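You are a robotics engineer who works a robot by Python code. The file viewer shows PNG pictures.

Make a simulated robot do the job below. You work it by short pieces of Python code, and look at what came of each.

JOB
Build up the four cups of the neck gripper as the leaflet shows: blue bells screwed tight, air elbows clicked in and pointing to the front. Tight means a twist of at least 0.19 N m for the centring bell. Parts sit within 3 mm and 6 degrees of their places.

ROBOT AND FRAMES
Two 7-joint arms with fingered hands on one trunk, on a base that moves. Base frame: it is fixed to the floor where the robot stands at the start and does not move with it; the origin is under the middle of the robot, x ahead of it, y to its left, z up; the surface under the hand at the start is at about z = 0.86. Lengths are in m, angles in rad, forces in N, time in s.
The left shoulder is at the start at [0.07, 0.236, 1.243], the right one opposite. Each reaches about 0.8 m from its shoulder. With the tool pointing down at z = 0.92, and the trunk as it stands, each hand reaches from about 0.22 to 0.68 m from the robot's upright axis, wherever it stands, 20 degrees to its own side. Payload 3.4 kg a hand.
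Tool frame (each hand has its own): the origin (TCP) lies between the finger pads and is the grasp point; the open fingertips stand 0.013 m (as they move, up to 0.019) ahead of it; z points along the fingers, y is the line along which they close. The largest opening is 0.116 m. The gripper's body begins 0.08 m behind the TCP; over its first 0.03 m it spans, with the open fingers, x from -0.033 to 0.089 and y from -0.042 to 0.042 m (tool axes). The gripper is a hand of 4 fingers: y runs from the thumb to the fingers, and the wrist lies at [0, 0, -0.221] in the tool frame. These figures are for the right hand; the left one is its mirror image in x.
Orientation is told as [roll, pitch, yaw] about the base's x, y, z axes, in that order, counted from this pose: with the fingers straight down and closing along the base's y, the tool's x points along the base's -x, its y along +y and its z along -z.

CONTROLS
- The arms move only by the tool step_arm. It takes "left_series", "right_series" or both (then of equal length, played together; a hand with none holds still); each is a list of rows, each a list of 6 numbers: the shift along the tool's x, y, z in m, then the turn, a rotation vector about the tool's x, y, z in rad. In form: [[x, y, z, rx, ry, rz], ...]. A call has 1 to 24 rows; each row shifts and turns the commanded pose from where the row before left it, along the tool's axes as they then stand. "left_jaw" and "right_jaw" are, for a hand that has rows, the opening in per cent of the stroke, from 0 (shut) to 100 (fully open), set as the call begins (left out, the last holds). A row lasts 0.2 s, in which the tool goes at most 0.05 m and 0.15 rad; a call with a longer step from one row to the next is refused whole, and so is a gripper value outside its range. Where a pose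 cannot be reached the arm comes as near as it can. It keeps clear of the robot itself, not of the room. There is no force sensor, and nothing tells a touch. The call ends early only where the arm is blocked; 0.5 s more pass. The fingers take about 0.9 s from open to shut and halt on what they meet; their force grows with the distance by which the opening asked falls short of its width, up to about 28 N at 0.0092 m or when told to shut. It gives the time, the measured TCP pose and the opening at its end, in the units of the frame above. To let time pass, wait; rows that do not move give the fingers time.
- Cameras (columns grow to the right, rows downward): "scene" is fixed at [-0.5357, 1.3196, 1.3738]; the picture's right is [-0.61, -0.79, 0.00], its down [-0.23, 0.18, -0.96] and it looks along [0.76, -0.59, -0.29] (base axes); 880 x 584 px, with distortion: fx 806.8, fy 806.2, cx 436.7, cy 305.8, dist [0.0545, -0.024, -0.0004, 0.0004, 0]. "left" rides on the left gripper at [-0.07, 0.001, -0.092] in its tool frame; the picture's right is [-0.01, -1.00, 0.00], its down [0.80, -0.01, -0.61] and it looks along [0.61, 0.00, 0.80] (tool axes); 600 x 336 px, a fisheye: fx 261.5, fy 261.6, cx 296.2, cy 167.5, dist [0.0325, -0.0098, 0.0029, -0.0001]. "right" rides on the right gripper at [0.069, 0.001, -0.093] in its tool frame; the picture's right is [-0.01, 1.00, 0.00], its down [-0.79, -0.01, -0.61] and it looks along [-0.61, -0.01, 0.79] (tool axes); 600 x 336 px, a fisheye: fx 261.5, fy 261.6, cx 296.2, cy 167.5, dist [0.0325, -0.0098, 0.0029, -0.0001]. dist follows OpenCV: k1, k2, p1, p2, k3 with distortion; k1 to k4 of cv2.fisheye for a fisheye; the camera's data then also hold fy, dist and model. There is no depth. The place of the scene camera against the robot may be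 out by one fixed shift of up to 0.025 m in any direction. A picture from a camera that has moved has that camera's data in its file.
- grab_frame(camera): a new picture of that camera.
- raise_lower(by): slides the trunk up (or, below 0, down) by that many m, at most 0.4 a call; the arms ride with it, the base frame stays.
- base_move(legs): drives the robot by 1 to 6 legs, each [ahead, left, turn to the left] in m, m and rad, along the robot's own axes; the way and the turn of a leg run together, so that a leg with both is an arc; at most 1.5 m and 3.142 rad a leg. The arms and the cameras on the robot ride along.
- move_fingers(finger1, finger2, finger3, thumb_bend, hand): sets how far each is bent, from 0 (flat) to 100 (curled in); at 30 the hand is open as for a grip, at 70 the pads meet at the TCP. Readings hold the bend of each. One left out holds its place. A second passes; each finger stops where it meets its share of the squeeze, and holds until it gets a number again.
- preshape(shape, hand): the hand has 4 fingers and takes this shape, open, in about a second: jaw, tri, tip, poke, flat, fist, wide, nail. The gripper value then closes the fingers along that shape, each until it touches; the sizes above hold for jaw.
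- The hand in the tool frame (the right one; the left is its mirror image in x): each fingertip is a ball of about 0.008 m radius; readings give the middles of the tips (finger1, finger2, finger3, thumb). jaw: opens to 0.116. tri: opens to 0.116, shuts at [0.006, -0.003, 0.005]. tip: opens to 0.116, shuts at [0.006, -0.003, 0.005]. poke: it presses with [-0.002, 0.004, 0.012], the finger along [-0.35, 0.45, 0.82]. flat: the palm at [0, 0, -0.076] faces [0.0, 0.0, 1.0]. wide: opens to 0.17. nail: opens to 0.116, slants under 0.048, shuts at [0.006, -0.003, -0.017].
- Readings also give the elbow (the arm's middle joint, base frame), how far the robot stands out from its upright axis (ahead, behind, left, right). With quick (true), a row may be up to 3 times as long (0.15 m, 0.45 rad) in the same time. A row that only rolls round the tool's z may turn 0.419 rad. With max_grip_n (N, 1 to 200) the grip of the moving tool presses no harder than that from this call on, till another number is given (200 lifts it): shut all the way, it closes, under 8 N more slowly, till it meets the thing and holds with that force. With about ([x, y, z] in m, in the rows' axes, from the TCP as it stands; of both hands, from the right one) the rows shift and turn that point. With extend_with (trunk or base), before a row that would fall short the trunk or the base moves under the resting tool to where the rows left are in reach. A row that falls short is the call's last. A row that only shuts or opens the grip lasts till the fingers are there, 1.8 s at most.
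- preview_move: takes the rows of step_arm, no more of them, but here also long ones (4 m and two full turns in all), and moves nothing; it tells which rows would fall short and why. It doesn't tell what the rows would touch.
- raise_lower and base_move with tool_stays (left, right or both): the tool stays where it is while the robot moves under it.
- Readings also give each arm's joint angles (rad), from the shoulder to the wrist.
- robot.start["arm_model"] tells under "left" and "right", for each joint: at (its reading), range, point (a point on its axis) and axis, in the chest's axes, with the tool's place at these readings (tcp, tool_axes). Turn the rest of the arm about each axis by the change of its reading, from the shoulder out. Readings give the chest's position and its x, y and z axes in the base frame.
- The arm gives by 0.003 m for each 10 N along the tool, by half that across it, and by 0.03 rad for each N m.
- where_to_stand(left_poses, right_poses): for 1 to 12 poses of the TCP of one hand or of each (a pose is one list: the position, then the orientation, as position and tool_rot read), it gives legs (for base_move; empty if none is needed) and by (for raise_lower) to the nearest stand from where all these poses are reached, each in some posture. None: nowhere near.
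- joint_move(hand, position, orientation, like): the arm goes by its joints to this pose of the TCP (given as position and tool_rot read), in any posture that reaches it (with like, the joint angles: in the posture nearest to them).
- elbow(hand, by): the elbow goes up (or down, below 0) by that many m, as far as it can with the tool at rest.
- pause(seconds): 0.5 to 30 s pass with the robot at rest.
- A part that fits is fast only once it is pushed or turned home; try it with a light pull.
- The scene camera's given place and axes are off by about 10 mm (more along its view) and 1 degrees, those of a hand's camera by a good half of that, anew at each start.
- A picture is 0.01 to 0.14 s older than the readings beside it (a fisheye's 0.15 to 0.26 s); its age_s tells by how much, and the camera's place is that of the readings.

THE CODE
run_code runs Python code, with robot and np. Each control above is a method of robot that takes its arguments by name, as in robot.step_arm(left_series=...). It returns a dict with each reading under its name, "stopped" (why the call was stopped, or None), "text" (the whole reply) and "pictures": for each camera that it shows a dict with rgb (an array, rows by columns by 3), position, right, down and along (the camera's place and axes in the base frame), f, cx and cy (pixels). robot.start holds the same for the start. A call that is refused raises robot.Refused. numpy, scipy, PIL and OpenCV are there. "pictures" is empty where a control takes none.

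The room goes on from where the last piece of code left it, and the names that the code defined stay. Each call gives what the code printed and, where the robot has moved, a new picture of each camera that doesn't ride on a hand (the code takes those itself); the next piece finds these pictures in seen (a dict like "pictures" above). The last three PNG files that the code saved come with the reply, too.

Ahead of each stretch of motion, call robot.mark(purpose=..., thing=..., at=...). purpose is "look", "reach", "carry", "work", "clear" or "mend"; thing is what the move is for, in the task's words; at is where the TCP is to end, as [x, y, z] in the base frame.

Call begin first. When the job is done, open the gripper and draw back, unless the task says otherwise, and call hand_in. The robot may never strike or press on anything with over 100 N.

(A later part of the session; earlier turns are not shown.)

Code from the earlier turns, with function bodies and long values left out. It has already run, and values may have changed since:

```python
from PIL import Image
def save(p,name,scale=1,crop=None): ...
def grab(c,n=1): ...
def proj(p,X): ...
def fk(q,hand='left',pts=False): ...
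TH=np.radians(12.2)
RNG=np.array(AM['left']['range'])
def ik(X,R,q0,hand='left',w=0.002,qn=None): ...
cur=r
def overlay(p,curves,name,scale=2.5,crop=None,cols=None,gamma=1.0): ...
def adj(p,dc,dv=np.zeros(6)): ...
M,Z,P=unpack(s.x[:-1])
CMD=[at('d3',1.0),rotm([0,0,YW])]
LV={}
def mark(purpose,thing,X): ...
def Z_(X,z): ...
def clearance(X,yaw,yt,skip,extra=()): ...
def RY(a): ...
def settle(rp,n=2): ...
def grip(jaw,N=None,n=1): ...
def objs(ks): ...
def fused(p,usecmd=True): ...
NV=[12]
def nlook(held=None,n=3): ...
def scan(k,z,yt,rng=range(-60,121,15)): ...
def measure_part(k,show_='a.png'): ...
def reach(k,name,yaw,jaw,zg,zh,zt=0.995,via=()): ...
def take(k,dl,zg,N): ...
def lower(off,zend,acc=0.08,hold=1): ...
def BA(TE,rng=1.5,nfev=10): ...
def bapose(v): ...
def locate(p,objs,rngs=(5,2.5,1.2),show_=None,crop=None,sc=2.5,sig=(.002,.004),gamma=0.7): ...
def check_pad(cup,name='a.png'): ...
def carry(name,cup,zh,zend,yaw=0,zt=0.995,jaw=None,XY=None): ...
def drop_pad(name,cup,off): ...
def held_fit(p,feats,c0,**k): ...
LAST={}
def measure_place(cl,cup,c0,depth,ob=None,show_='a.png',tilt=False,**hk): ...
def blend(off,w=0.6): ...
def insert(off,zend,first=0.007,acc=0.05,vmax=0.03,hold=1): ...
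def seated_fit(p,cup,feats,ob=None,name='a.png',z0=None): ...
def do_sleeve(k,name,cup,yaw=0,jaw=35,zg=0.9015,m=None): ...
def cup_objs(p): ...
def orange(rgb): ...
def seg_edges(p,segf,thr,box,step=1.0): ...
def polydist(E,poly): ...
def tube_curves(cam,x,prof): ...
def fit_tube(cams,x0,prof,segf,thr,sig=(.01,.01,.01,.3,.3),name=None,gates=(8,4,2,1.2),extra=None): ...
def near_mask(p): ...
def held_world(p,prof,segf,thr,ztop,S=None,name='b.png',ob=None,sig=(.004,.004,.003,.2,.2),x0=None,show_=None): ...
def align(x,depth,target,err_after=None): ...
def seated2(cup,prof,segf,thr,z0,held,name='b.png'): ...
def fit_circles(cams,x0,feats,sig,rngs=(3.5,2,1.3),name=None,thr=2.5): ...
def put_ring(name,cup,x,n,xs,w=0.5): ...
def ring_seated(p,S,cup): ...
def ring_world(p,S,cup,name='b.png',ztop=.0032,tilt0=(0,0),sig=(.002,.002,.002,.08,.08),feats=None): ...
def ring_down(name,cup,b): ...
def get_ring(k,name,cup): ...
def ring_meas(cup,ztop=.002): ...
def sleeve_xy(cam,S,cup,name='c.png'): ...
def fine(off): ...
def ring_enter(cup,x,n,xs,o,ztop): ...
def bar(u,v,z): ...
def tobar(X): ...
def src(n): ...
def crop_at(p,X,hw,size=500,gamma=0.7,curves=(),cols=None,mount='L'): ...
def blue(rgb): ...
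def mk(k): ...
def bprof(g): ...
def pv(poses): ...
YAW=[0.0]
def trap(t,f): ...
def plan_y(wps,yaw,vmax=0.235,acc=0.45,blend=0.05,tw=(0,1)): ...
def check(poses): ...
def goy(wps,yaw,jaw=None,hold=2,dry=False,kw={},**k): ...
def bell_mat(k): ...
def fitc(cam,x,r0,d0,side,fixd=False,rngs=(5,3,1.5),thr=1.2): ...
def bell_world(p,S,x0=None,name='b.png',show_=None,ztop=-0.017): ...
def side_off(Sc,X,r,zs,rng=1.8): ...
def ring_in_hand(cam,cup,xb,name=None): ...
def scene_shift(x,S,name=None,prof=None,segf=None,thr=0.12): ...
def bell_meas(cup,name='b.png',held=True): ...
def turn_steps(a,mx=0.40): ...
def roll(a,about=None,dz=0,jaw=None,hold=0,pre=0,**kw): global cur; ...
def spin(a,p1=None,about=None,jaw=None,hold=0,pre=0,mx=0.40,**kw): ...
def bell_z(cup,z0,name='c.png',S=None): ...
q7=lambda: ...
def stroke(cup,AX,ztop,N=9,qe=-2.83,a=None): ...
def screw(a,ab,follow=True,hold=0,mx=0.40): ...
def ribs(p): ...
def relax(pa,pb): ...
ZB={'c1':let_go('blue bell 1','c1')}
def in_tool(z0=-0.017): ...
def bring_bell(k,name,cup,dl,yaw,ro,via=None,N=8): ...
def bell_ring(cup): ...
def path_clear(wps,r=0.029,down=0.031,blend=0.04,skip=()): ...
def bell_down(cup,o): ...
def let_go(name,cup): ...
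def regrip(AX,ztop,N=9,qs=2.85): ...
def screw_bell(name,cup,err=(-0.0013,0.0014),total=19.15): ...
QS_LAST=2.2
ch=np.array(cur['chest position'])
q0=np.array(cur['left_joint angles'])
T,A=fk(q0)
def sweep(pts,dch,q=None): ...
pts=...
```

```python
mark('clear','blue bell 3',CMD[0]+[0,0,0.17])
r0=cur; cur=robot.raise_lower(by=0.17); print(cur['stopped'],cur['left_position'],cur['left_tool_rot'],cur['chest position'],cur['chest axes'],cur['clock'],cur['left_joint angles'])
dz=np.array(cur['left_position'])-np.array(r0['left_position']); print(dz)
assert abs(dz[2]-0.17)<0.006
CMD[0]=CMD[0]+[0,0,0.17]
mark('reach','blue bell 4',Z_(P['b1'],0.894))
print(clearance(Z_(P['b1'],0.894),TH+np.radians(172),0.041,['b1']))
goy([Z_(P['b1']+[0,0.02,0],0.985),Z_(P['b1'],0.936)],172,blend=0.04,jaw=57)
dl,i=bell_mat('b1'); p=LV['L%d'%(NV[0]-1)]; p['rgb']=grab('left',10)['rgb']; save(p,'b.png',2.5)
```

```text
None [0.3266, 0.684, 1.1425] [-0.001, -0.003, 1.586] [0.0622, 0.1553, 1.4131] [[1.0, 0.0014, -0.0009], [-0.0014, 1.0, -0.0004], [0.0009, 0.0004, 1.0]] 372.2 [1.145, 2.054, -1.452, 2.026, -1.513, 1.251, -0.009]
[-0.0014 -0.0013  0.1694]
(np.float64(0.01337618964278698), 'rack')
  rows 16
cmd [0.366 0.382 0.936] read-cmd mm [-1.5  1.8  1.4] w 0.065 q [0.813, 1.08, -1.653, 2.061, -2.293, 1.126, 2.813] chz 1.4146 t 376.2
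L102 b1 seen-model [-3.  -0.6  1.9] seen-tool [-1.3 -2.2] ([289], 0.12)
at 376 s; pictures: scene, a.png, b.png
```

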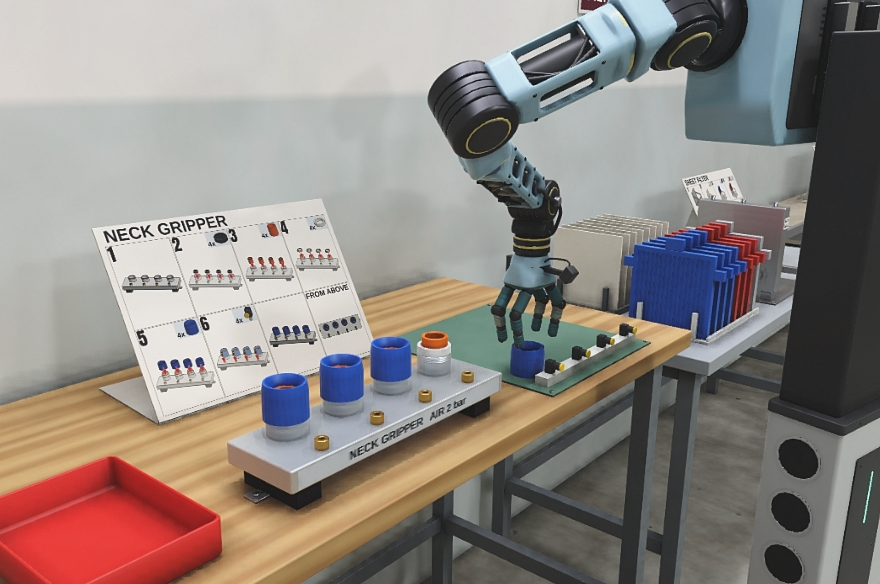

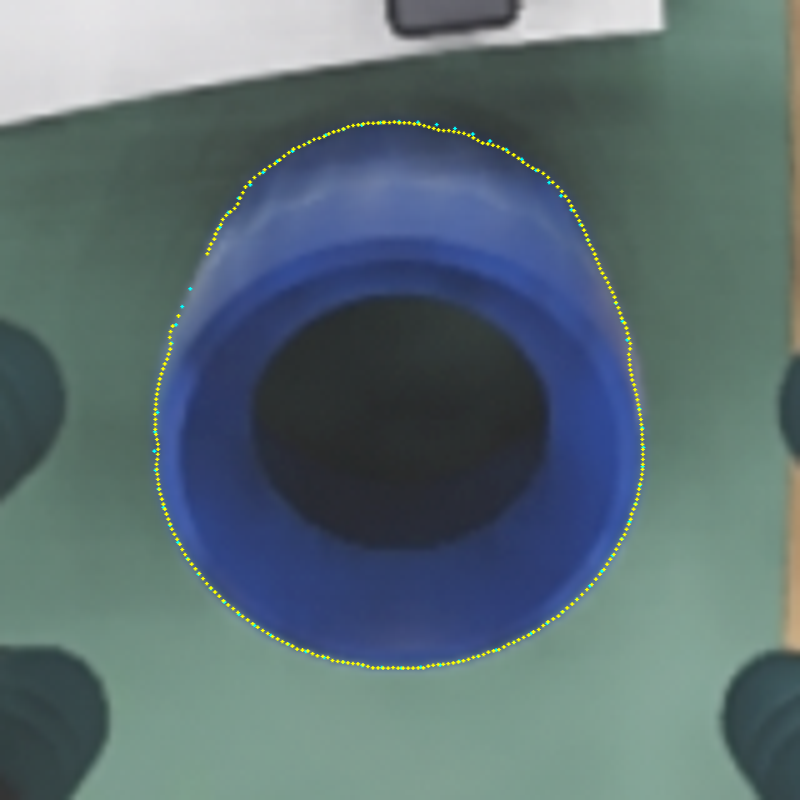

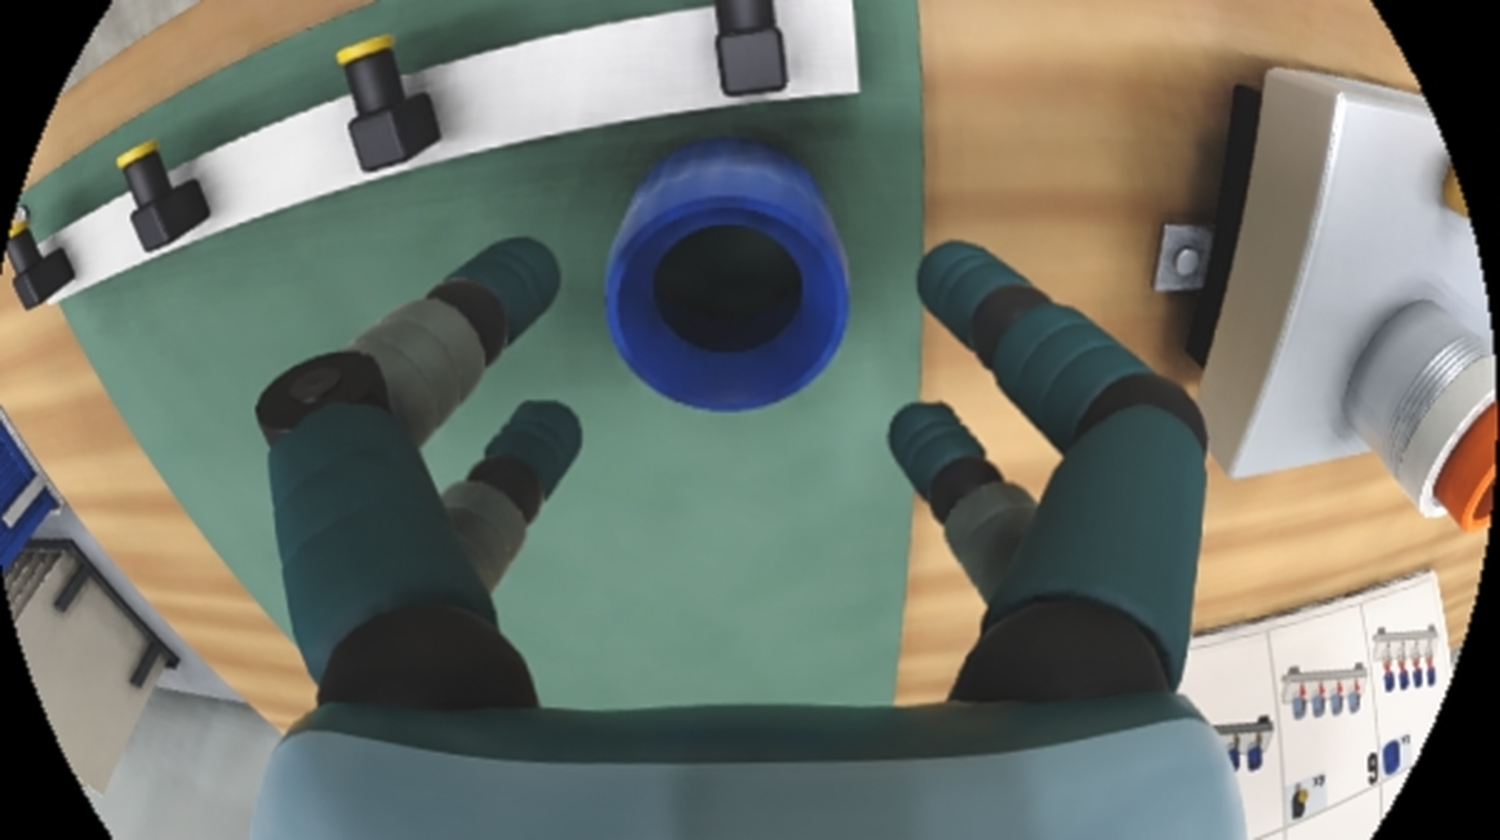

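```python
o,b=bring_bell('b1','blue bell 4','c4',dl*1.1,213,np.array([0.0006+0.0010,-0.0006-0.0011]),via=lambda t:[Z_(CMD[0],1.02),Z_(t,1.04),t])
```

```text
cmd [0.3648 0.3801 0.894 ] read-cmd mm [-1.   2.2  2. ] w 0.065 q [0.747, 0.997, -1.669, 1.923, -2.346, 1.051, 2.81] chz 1.4146 t 377.8
cmd [0.3648 0.3801 0.894 ] read-cmd mm [-0.9  2.2  1.9] w 0.0407 q [0.747, 0.998, -1.669, 1.923, -2.346, 1.049, 2.812] chz 1.4146 t 379.4
  tips [[-0.019, 0.0284, 0.0054], [0.0185, 0.0294, 0.005], [0.0186, -0.029, 0.0052], [-0.0194, -0.0273, 0.0046]] [56.0, 56.0, 56.0, 56.0]
   in tool [ -0.6   0.3 -17.1] ([314], 0.18)
  rows 13
cmd [0.3516 0.5914 0.9965] read-cmd mm [-1.   2.3  0.7] w 0.0405 q [0.81, 1.689, -1.532, 2.028, -1.855, 0.895, 2.803] chz 1.4111 t 382.5
L104 tool-cmd [-0.9  1.6  0.9] (165, 0.19) top in tool [ -0.8   0.1 -17.2] tilt [ 0.8 -0.7] ([311], 0.13) scene shift [-0.9 -4.6] 58
   bottom-cup [ 2.   0.8 13.8] top z 1.0101
   hand: ring-cup [-0.4  0.2] 26 0.2 bell-ring [ 1.8 -0.1] along e -1.0 | scene along e: ring -0.2 bell -1.8 (np.float64(0.22378703367781808), array([12., 51.]))
   bell-ring [2.1 0.1] gap 2.1
at 383 s; pictures: scene, b.png, a.png
```

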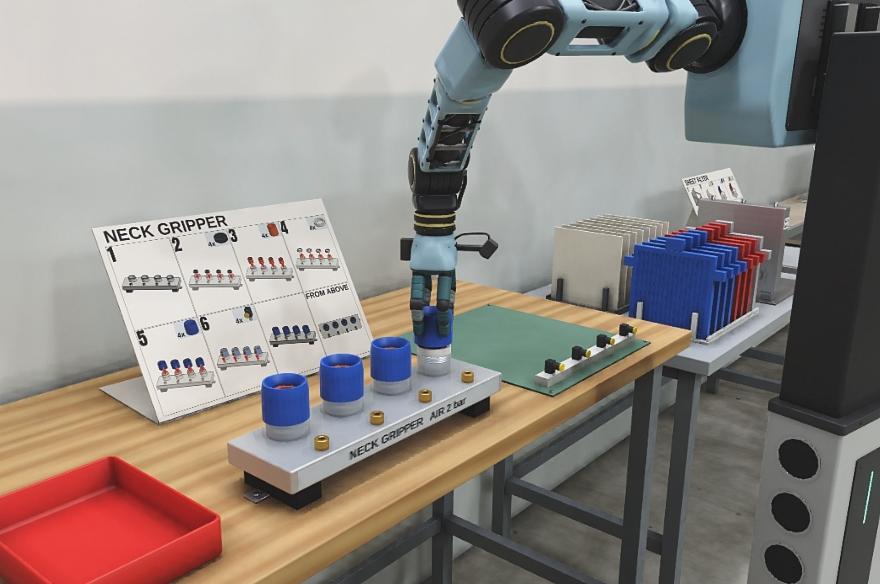

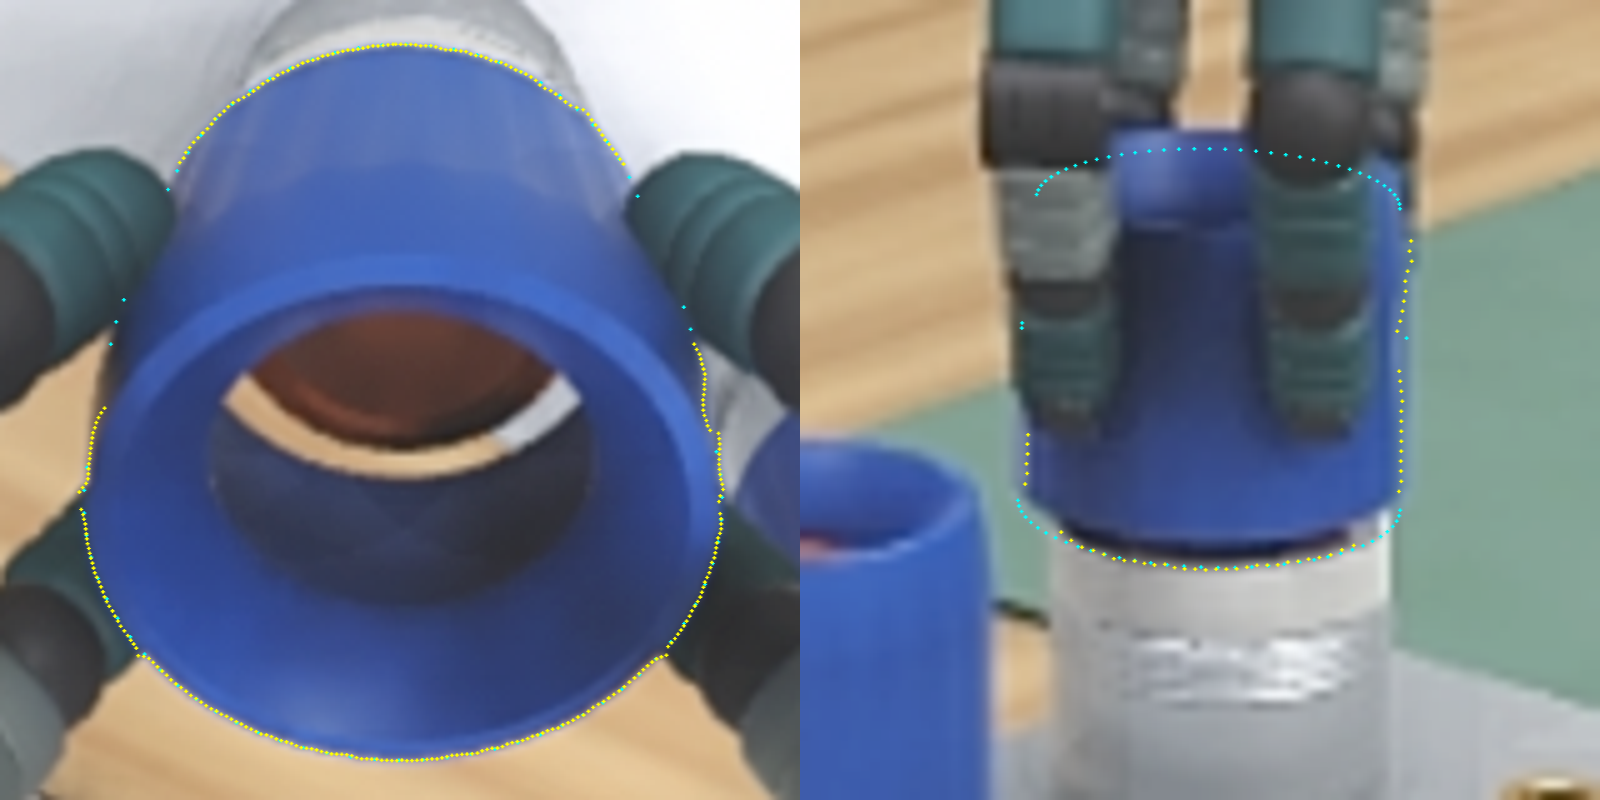

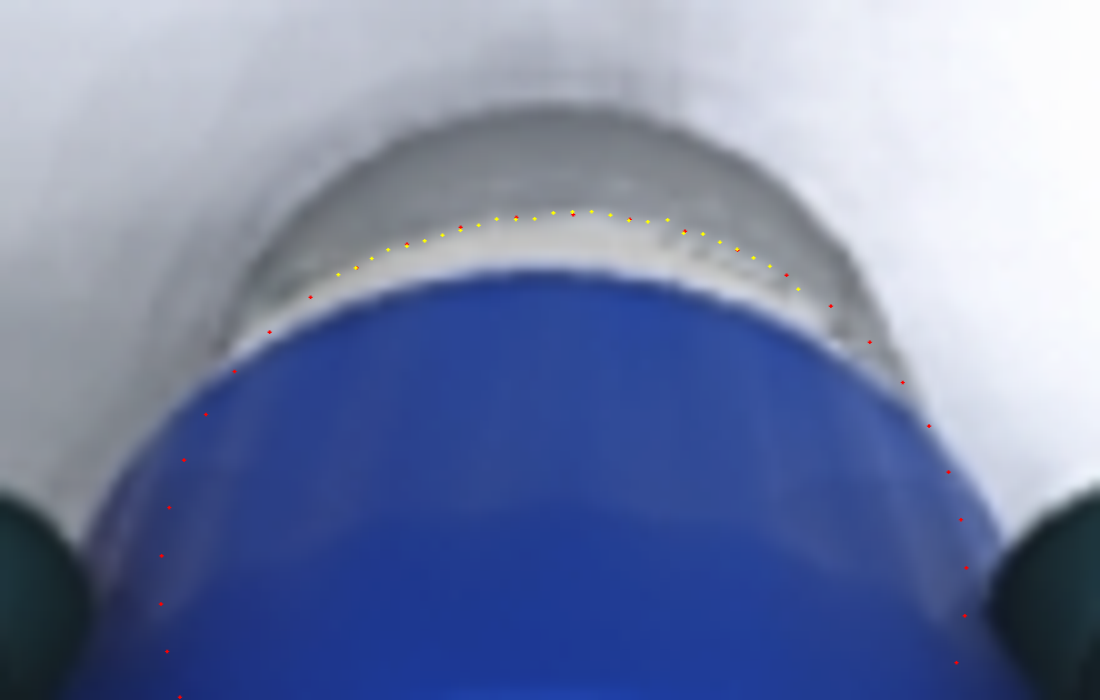

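```python
x,n,b=bell_down('c4',np.array([0.0015,-0.0001]))
```

```text
cmd [0.3501 0.5915 0.9862] read-cmd mm [-0.6  1.4 -0.6] w 0.0405 q [0.792, 1.669, -1.548, 2.011, -1.878, 0.867, 2.819] chz 1.4111 t 383.9
L105 tool-cmd [-1.7  0.7  1.8] (158, 0.18) top in tool [ -0.9   0.1 -17.3] tilt [ 0.6 -0.7] ([311], 0.15) scene shift [-1.1 -2.8] 72
   bottom-cup [-0.3 -0.1  6.3] top z 1.0026
cmd [0.3503 0.5916 0.9764] read-cmd mm [-1.6  0.7  0.8] w 0.0405 q [0.78, 1.648, -1.557, 1.986, -1.888, 0.846, 2.824] chz 1.4121 t 385.2
L106 tool-cmd [-1.5  0.9  2.1] (156, 0.21) top in tool [ -0.5   0.1 -17.5] tilt [ 0.4 -0.6] ([310], 0.15) scene shift [-0.9 -1.6] 80
   bottom-cup [ 0.1  0.2 -1.9] top z 0.9944
at 385 s; pictures: scene, a.png, b.png
```

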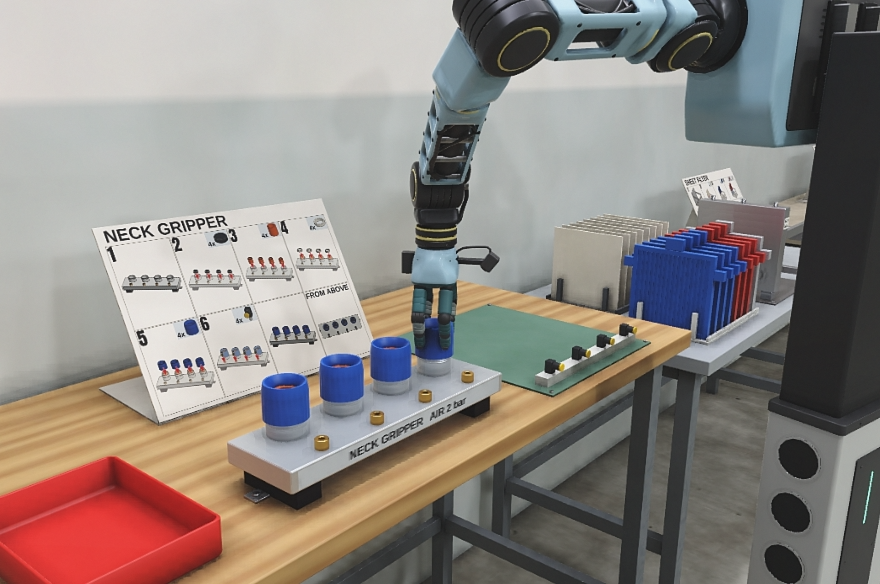

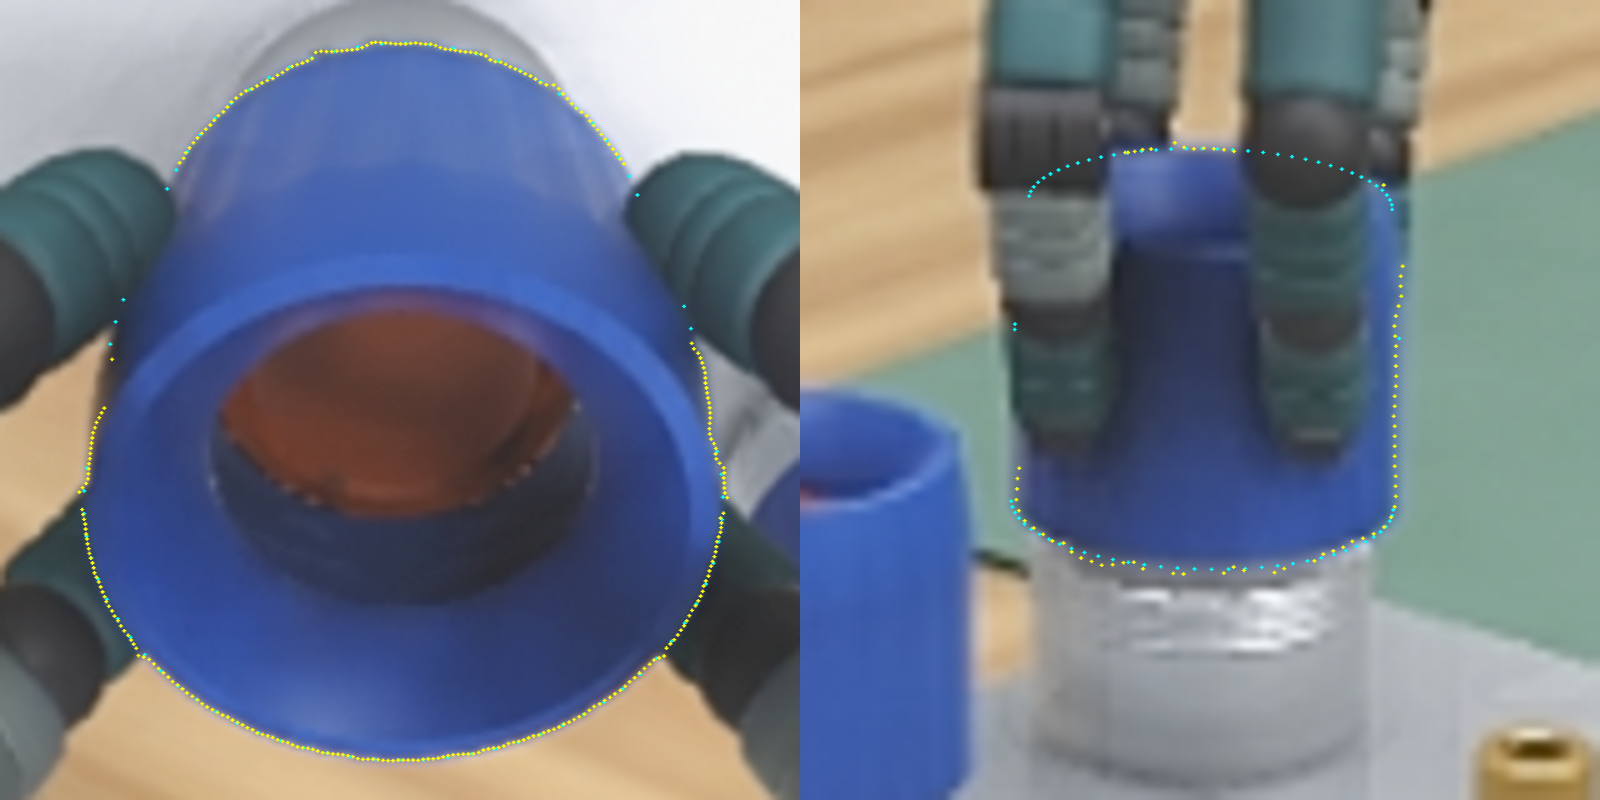

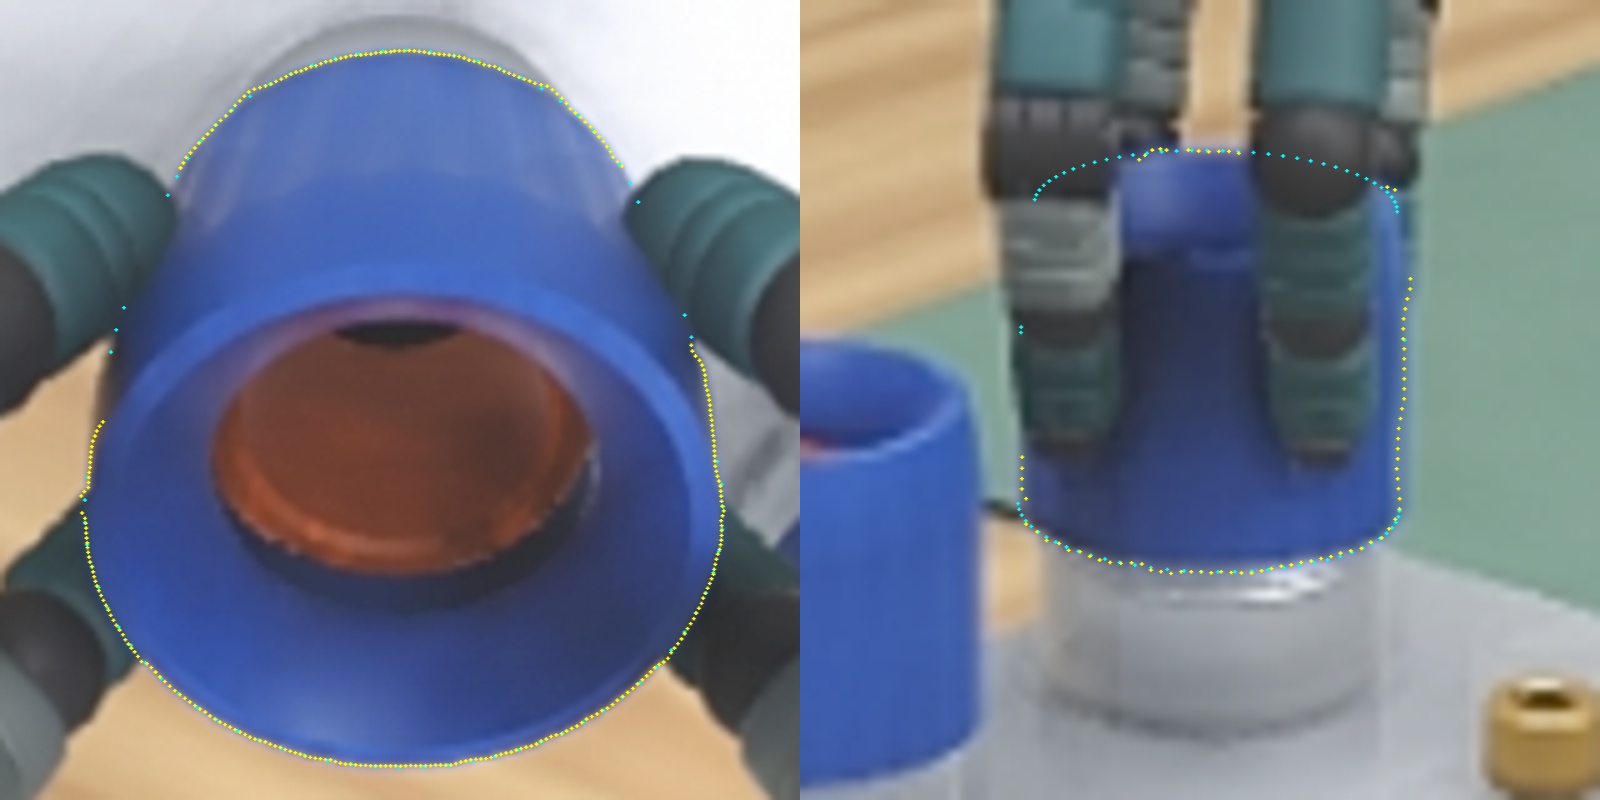

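```python
QS_LAST=0.4
lag,ab=screw_bell('blue bell 4','c4',err=(-0.001,0.001))
```

```text
cmd [0.35   0.5917 0.9741] yaw -111 read-cmd [-0.3  2.   2.4] lag mrad [ 2.7 -2.4  8.5] w 0.0411 q [0.515, 1.646, -1.306, 1.983, -1.883, 0.824, -2.815] t 388.8 rows 15
   scene: top z 0.9926 side -0.2 99
   turned 5.65 rad, expected top 0.9929
cmd [0.3504 0.5919 0.9766] yaw 214 read-cmd [-3.7  1.8 -0. ] lag mrad [1.3 5.7 7.7] w 0.0578 q [0.461, 1.648, -1.251, 1.984, -1.876, 0.833, 2.847] t 393.3 rows 16
cmd [0.3504 0.5919 0.9766] read-cmd mm [-3.4  1.5 -0.1] w 0.0406 q [0.461, 1.648, -1.251, 1.984, -1.876, 0.833, 2.845] chz 1.412 t 394.5
  tips [[-0.019, 0.029, 0.005], [0.0188, 0.0317, 0.0054], [0.0188, -0.0293, 0.0049], [-0.0191, -0.0262, 0.0041]] [56.0, 54.0, 55.0, 57.0]
   in tool [  0.5   0.8 -16.7] ([309], 0.12)
cmd [0.3504 0.5915 0.9748] yaw -112 read-cmd [-1.9  0.3  0.6] lag mrad [-2.   0.3  5.5] w 0.0403 q [0.258, 1.651, -1.065, 1.981, -1.871, 0.806, -2.824] t 398.1 rows 15
   scene: top z 0.9909 side -0.2 102
   turned 11.33 rad, expected top 0.9911
cmd [0.3504 0.5919 0.9749] yaw 214 read-cmd [-1.4  1.1  1.2] lag mrad [2.8 1.5 2.7] w 0.0588 q [0.281, 1.648, -1.08, 1.981, -1.876, 0.82, 2.854] t 402.6 rows 16
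cmd [0.3504 0.5919 0.9749] read-cmd mm [-1.8  1.2  0.9] w 0.0416 q [0.279, 1.648, -1.08, 1.981, -1.878, 0.819, 2.852] chz 1.4117 t 403.9
  tips [[-0.0193, 0.0277, 0.0028], [0.0191, 0.0302, 0.0043], [0.0184, -0.0299, 0.0043], [-0.019, -0.0268, 0.0039]] [56.0, 55.0, 55.0, 56.0]
   in tool [ -0.    0.1 -16.7] ([307], 0.13)
cmd [0.3504 0.5919 0.9731] yaw -112 read-cmd [-2.1  0.3  1.6] lag mrad [4.1 0.3 0.5] w 0.0407 q [0.105, 1.655, -0.92, 1.981, -1.878, 0.801, -2.82] t 407.5 rows 15
   scene: top z 0.9891 side -0.0 98
   turned 17.01 rad, expected top 0.9893
cmd [0.3504 0.5919 0.9731] yaw 73 read-cmd [-2.3 -0.   1.1] lag mrad [-2.6  4.3  3.5] w 0.0577 q [0.14, 1.648, -0.953, 1.974, -1.869, 0.803, 0.391] t 410.8 rows 10
cmd [0.3504 0.5919 0.9731] read-cmd mm [-2.5 -0.2  0.9] w 0.0454 q [0.14, 1.648, -0.953, 1.974, -1.869, 0.805, 0.391] chz 1.4127 t 412.0
  tips [[-0.0184, 0.0295, 0.005], [0.0183, 0.0278, 0.0058], [0.0187, -0.0298, 0.0041], [-0.0198, -0.032, 0.0046]] [55.0, 57.0, 55.0, 53.0]
   in tool [ -2.9  -1.2 -17.4] ([323], 0.21)
cmd [0.3503 0.5964 0.9724] yaw -50 read-cmd [-2.   0.1 -0.8] lag mrad [-1.2 -1.6 11.5] w 0.044 q [0.079, 1.658, -0.899, 1.963, -1.857, 0.787, -1.754] t 414.4 rows 9
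   scene: top z 0.9883 side 0.1 86
at 414 s; pictures: scene, a.png
```

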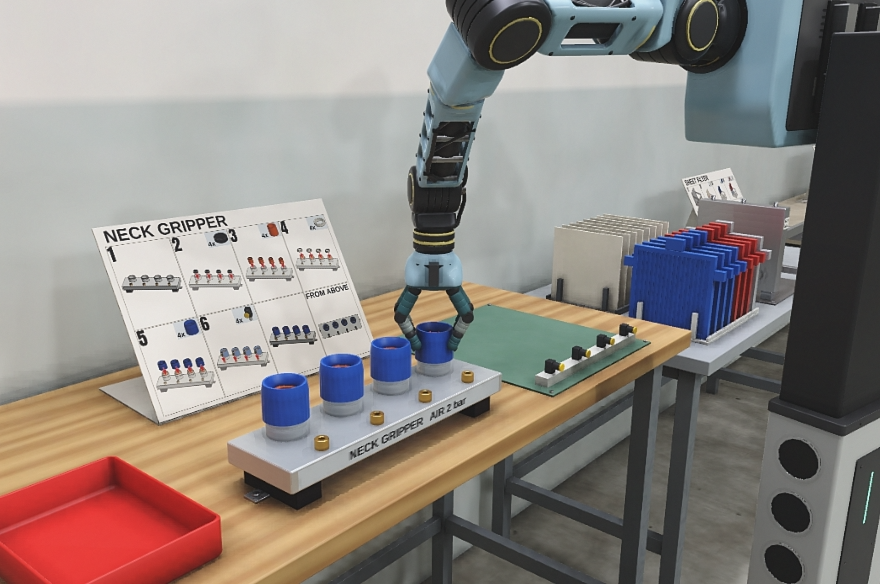

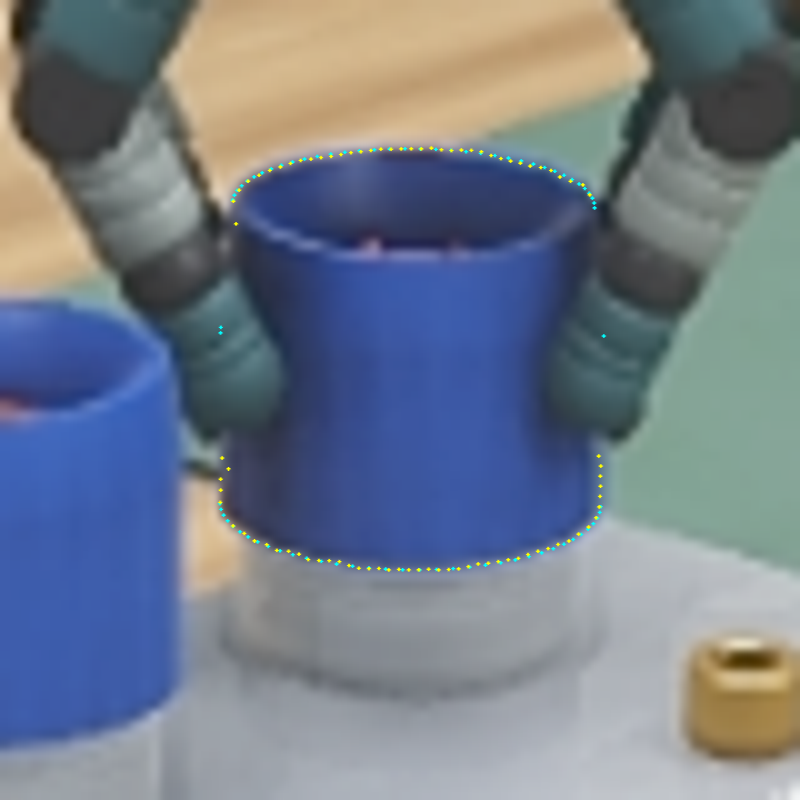

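```python
qa=q7(); mark('work','blue bell 4',CMD[0])
spin(0.2,CMD[0]+CMD[1]@ab,about=ab,hold=1,mx=0.15,jaw=0,max_grip_n=7)
print('q7 moved',qa-q7()); bell_z('c4',0.989,'a.png')
```

```text
cmd [0.3507 0.5966 0.9724] yaw -62 read-cmd [-1.8  1.   0.4] lag mrad [-2.7  3.  29.5] w 0.043 q [0.075, 1.653, -0.89, 1.96, -1.852, 0.794, -1.941] t 415.4 rows 4
q7 moved 0.18700000000000006
   scene: top z 0.9883 side 0.0 100
at 415 s; pictures: scene, a.png
```

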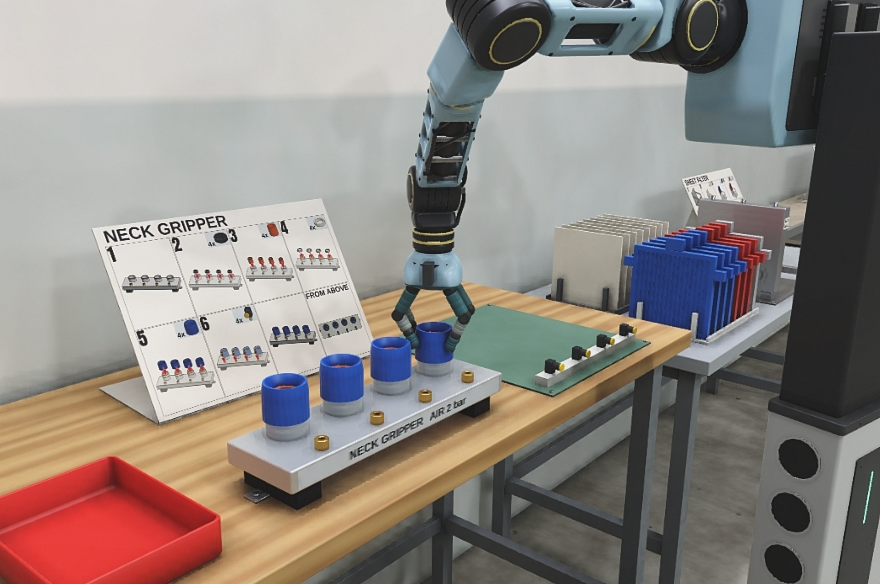

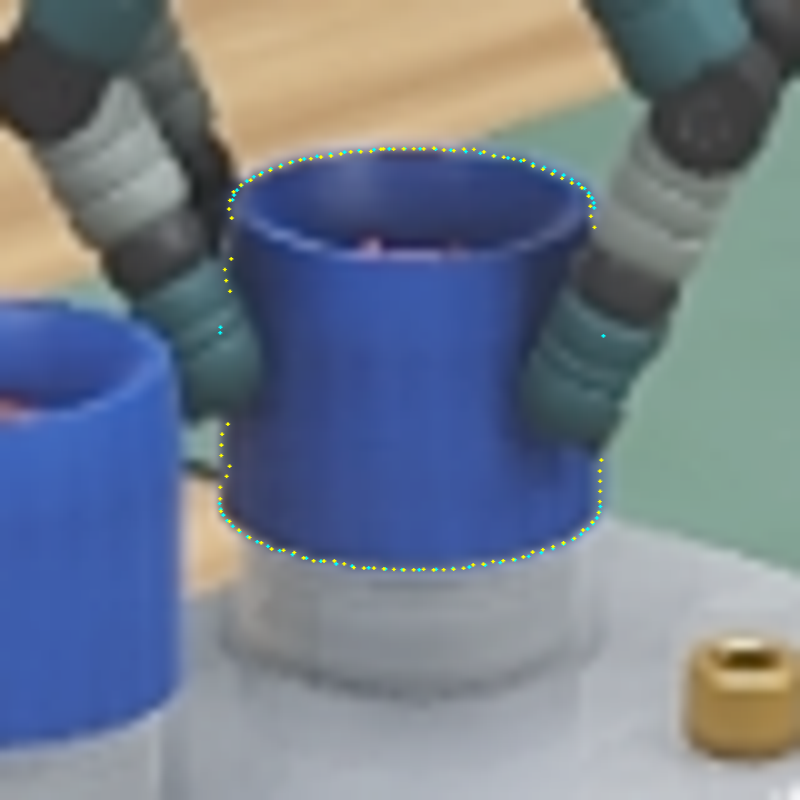

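```python
ZB['c4']=let_go('blue bell 4','c4'); bell_z('c3',0.989,None)
S=grab('scene',16); save(S,'a.png',12,(528,315,648,395))
p=LV['L102']; overlay(p,[],'b.png',5,(0,0,350,140),gamma=0.6)
for k in ['L2','L3','L12','L16','L25','L68','L103']:
    cam=adj(fused(LV[k]),M['L']); print(k,[proj(cam,P[e])[0].round() for e in ['e1','e2','e3','e4']])
ims=[crop_at(LV[k],Z_(P[e],0.89),32,400,0.6) for k,e in [('L2','e1'),('L2','e2'),('L3','e2'),('L12','e1'),('L12','e3'),('L16','e4'),('L103','e1'),('L68','e2')]]
Image.fromarray(np.vstack([np.hstack(ims[i:i+4]) for i in range(0,len(ims),4)])).save('c.png')
print(robot.start.keys())
```

```text
cmd [0.3507 0.5966 0.9724] read-cmd mm [-2.1  1.4  0.4] w 0.0606 q [0.075, 1.655, -0.89, 1.96, -1.85, 0.794, -1.962] chz 1.4133 t 416.6
  tips [[-0.0196, 0.0388, 0.0039], [0.0181, 0.0374, 0.0042], [0.0194, -0.0372, 0.005], [-0.0192, -0.0386, 0.004]] [49.0, 49.0, 49.0, 49.0]
   spring back: q7 21.0 mrad -> twist 0.70 N m
   scene: top z 0.9883 side 0.0 121
   scene: top z 0.9887 side 0.1 147
L2 [array([179., -22.]), array([192.,  80.]), array([209., 161.]), array([222., 218.])]
L3 [array([140., -50.]), array([161.,  93.]), array([191., 196.]), array([213., 257.])]
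L12 [array([ 98., 184.]), array([188., 187.]), array([309., 188.]), array([423., 188.])]
L16 [array([ 44., 192.]), array([101., 196.]), array([189., 200.]), array([305., 203.])]
L25 [array([289., 256.]), array([370., 253.]), array([440., 247.]), array([493., 240.])]
L68 [array([-20.,  88.]), array([  6., 160.]), array([ 34., 214.]), array([ 60., 253.])]
L103 [array([306.,  31.]), array([114.,  75.]), array([ 23., 116.]), array([-20., 138.])]
dict_keys(['stopped', 'text', 'clock', 'left_position', 'left_tool_rot', 'left_grip_width', 'left_shape', 'left_bend', 'left_fingertips', 'left_joint angles', 'left_elbow', 'right_position', 'right_tool_rot', 'right_grip_width', 'right_shape', 'right_bend', 'right_fingertips', 'right_joint angles', 'right_elbow', 'trunk travel left (down, up)', 'robot x, y, heading', 'stands out', 'chest position', 'chest axes', 'pictures', 'arm_model'])
at 417 s; pictures: scene, a.png, b.png, c.png
```

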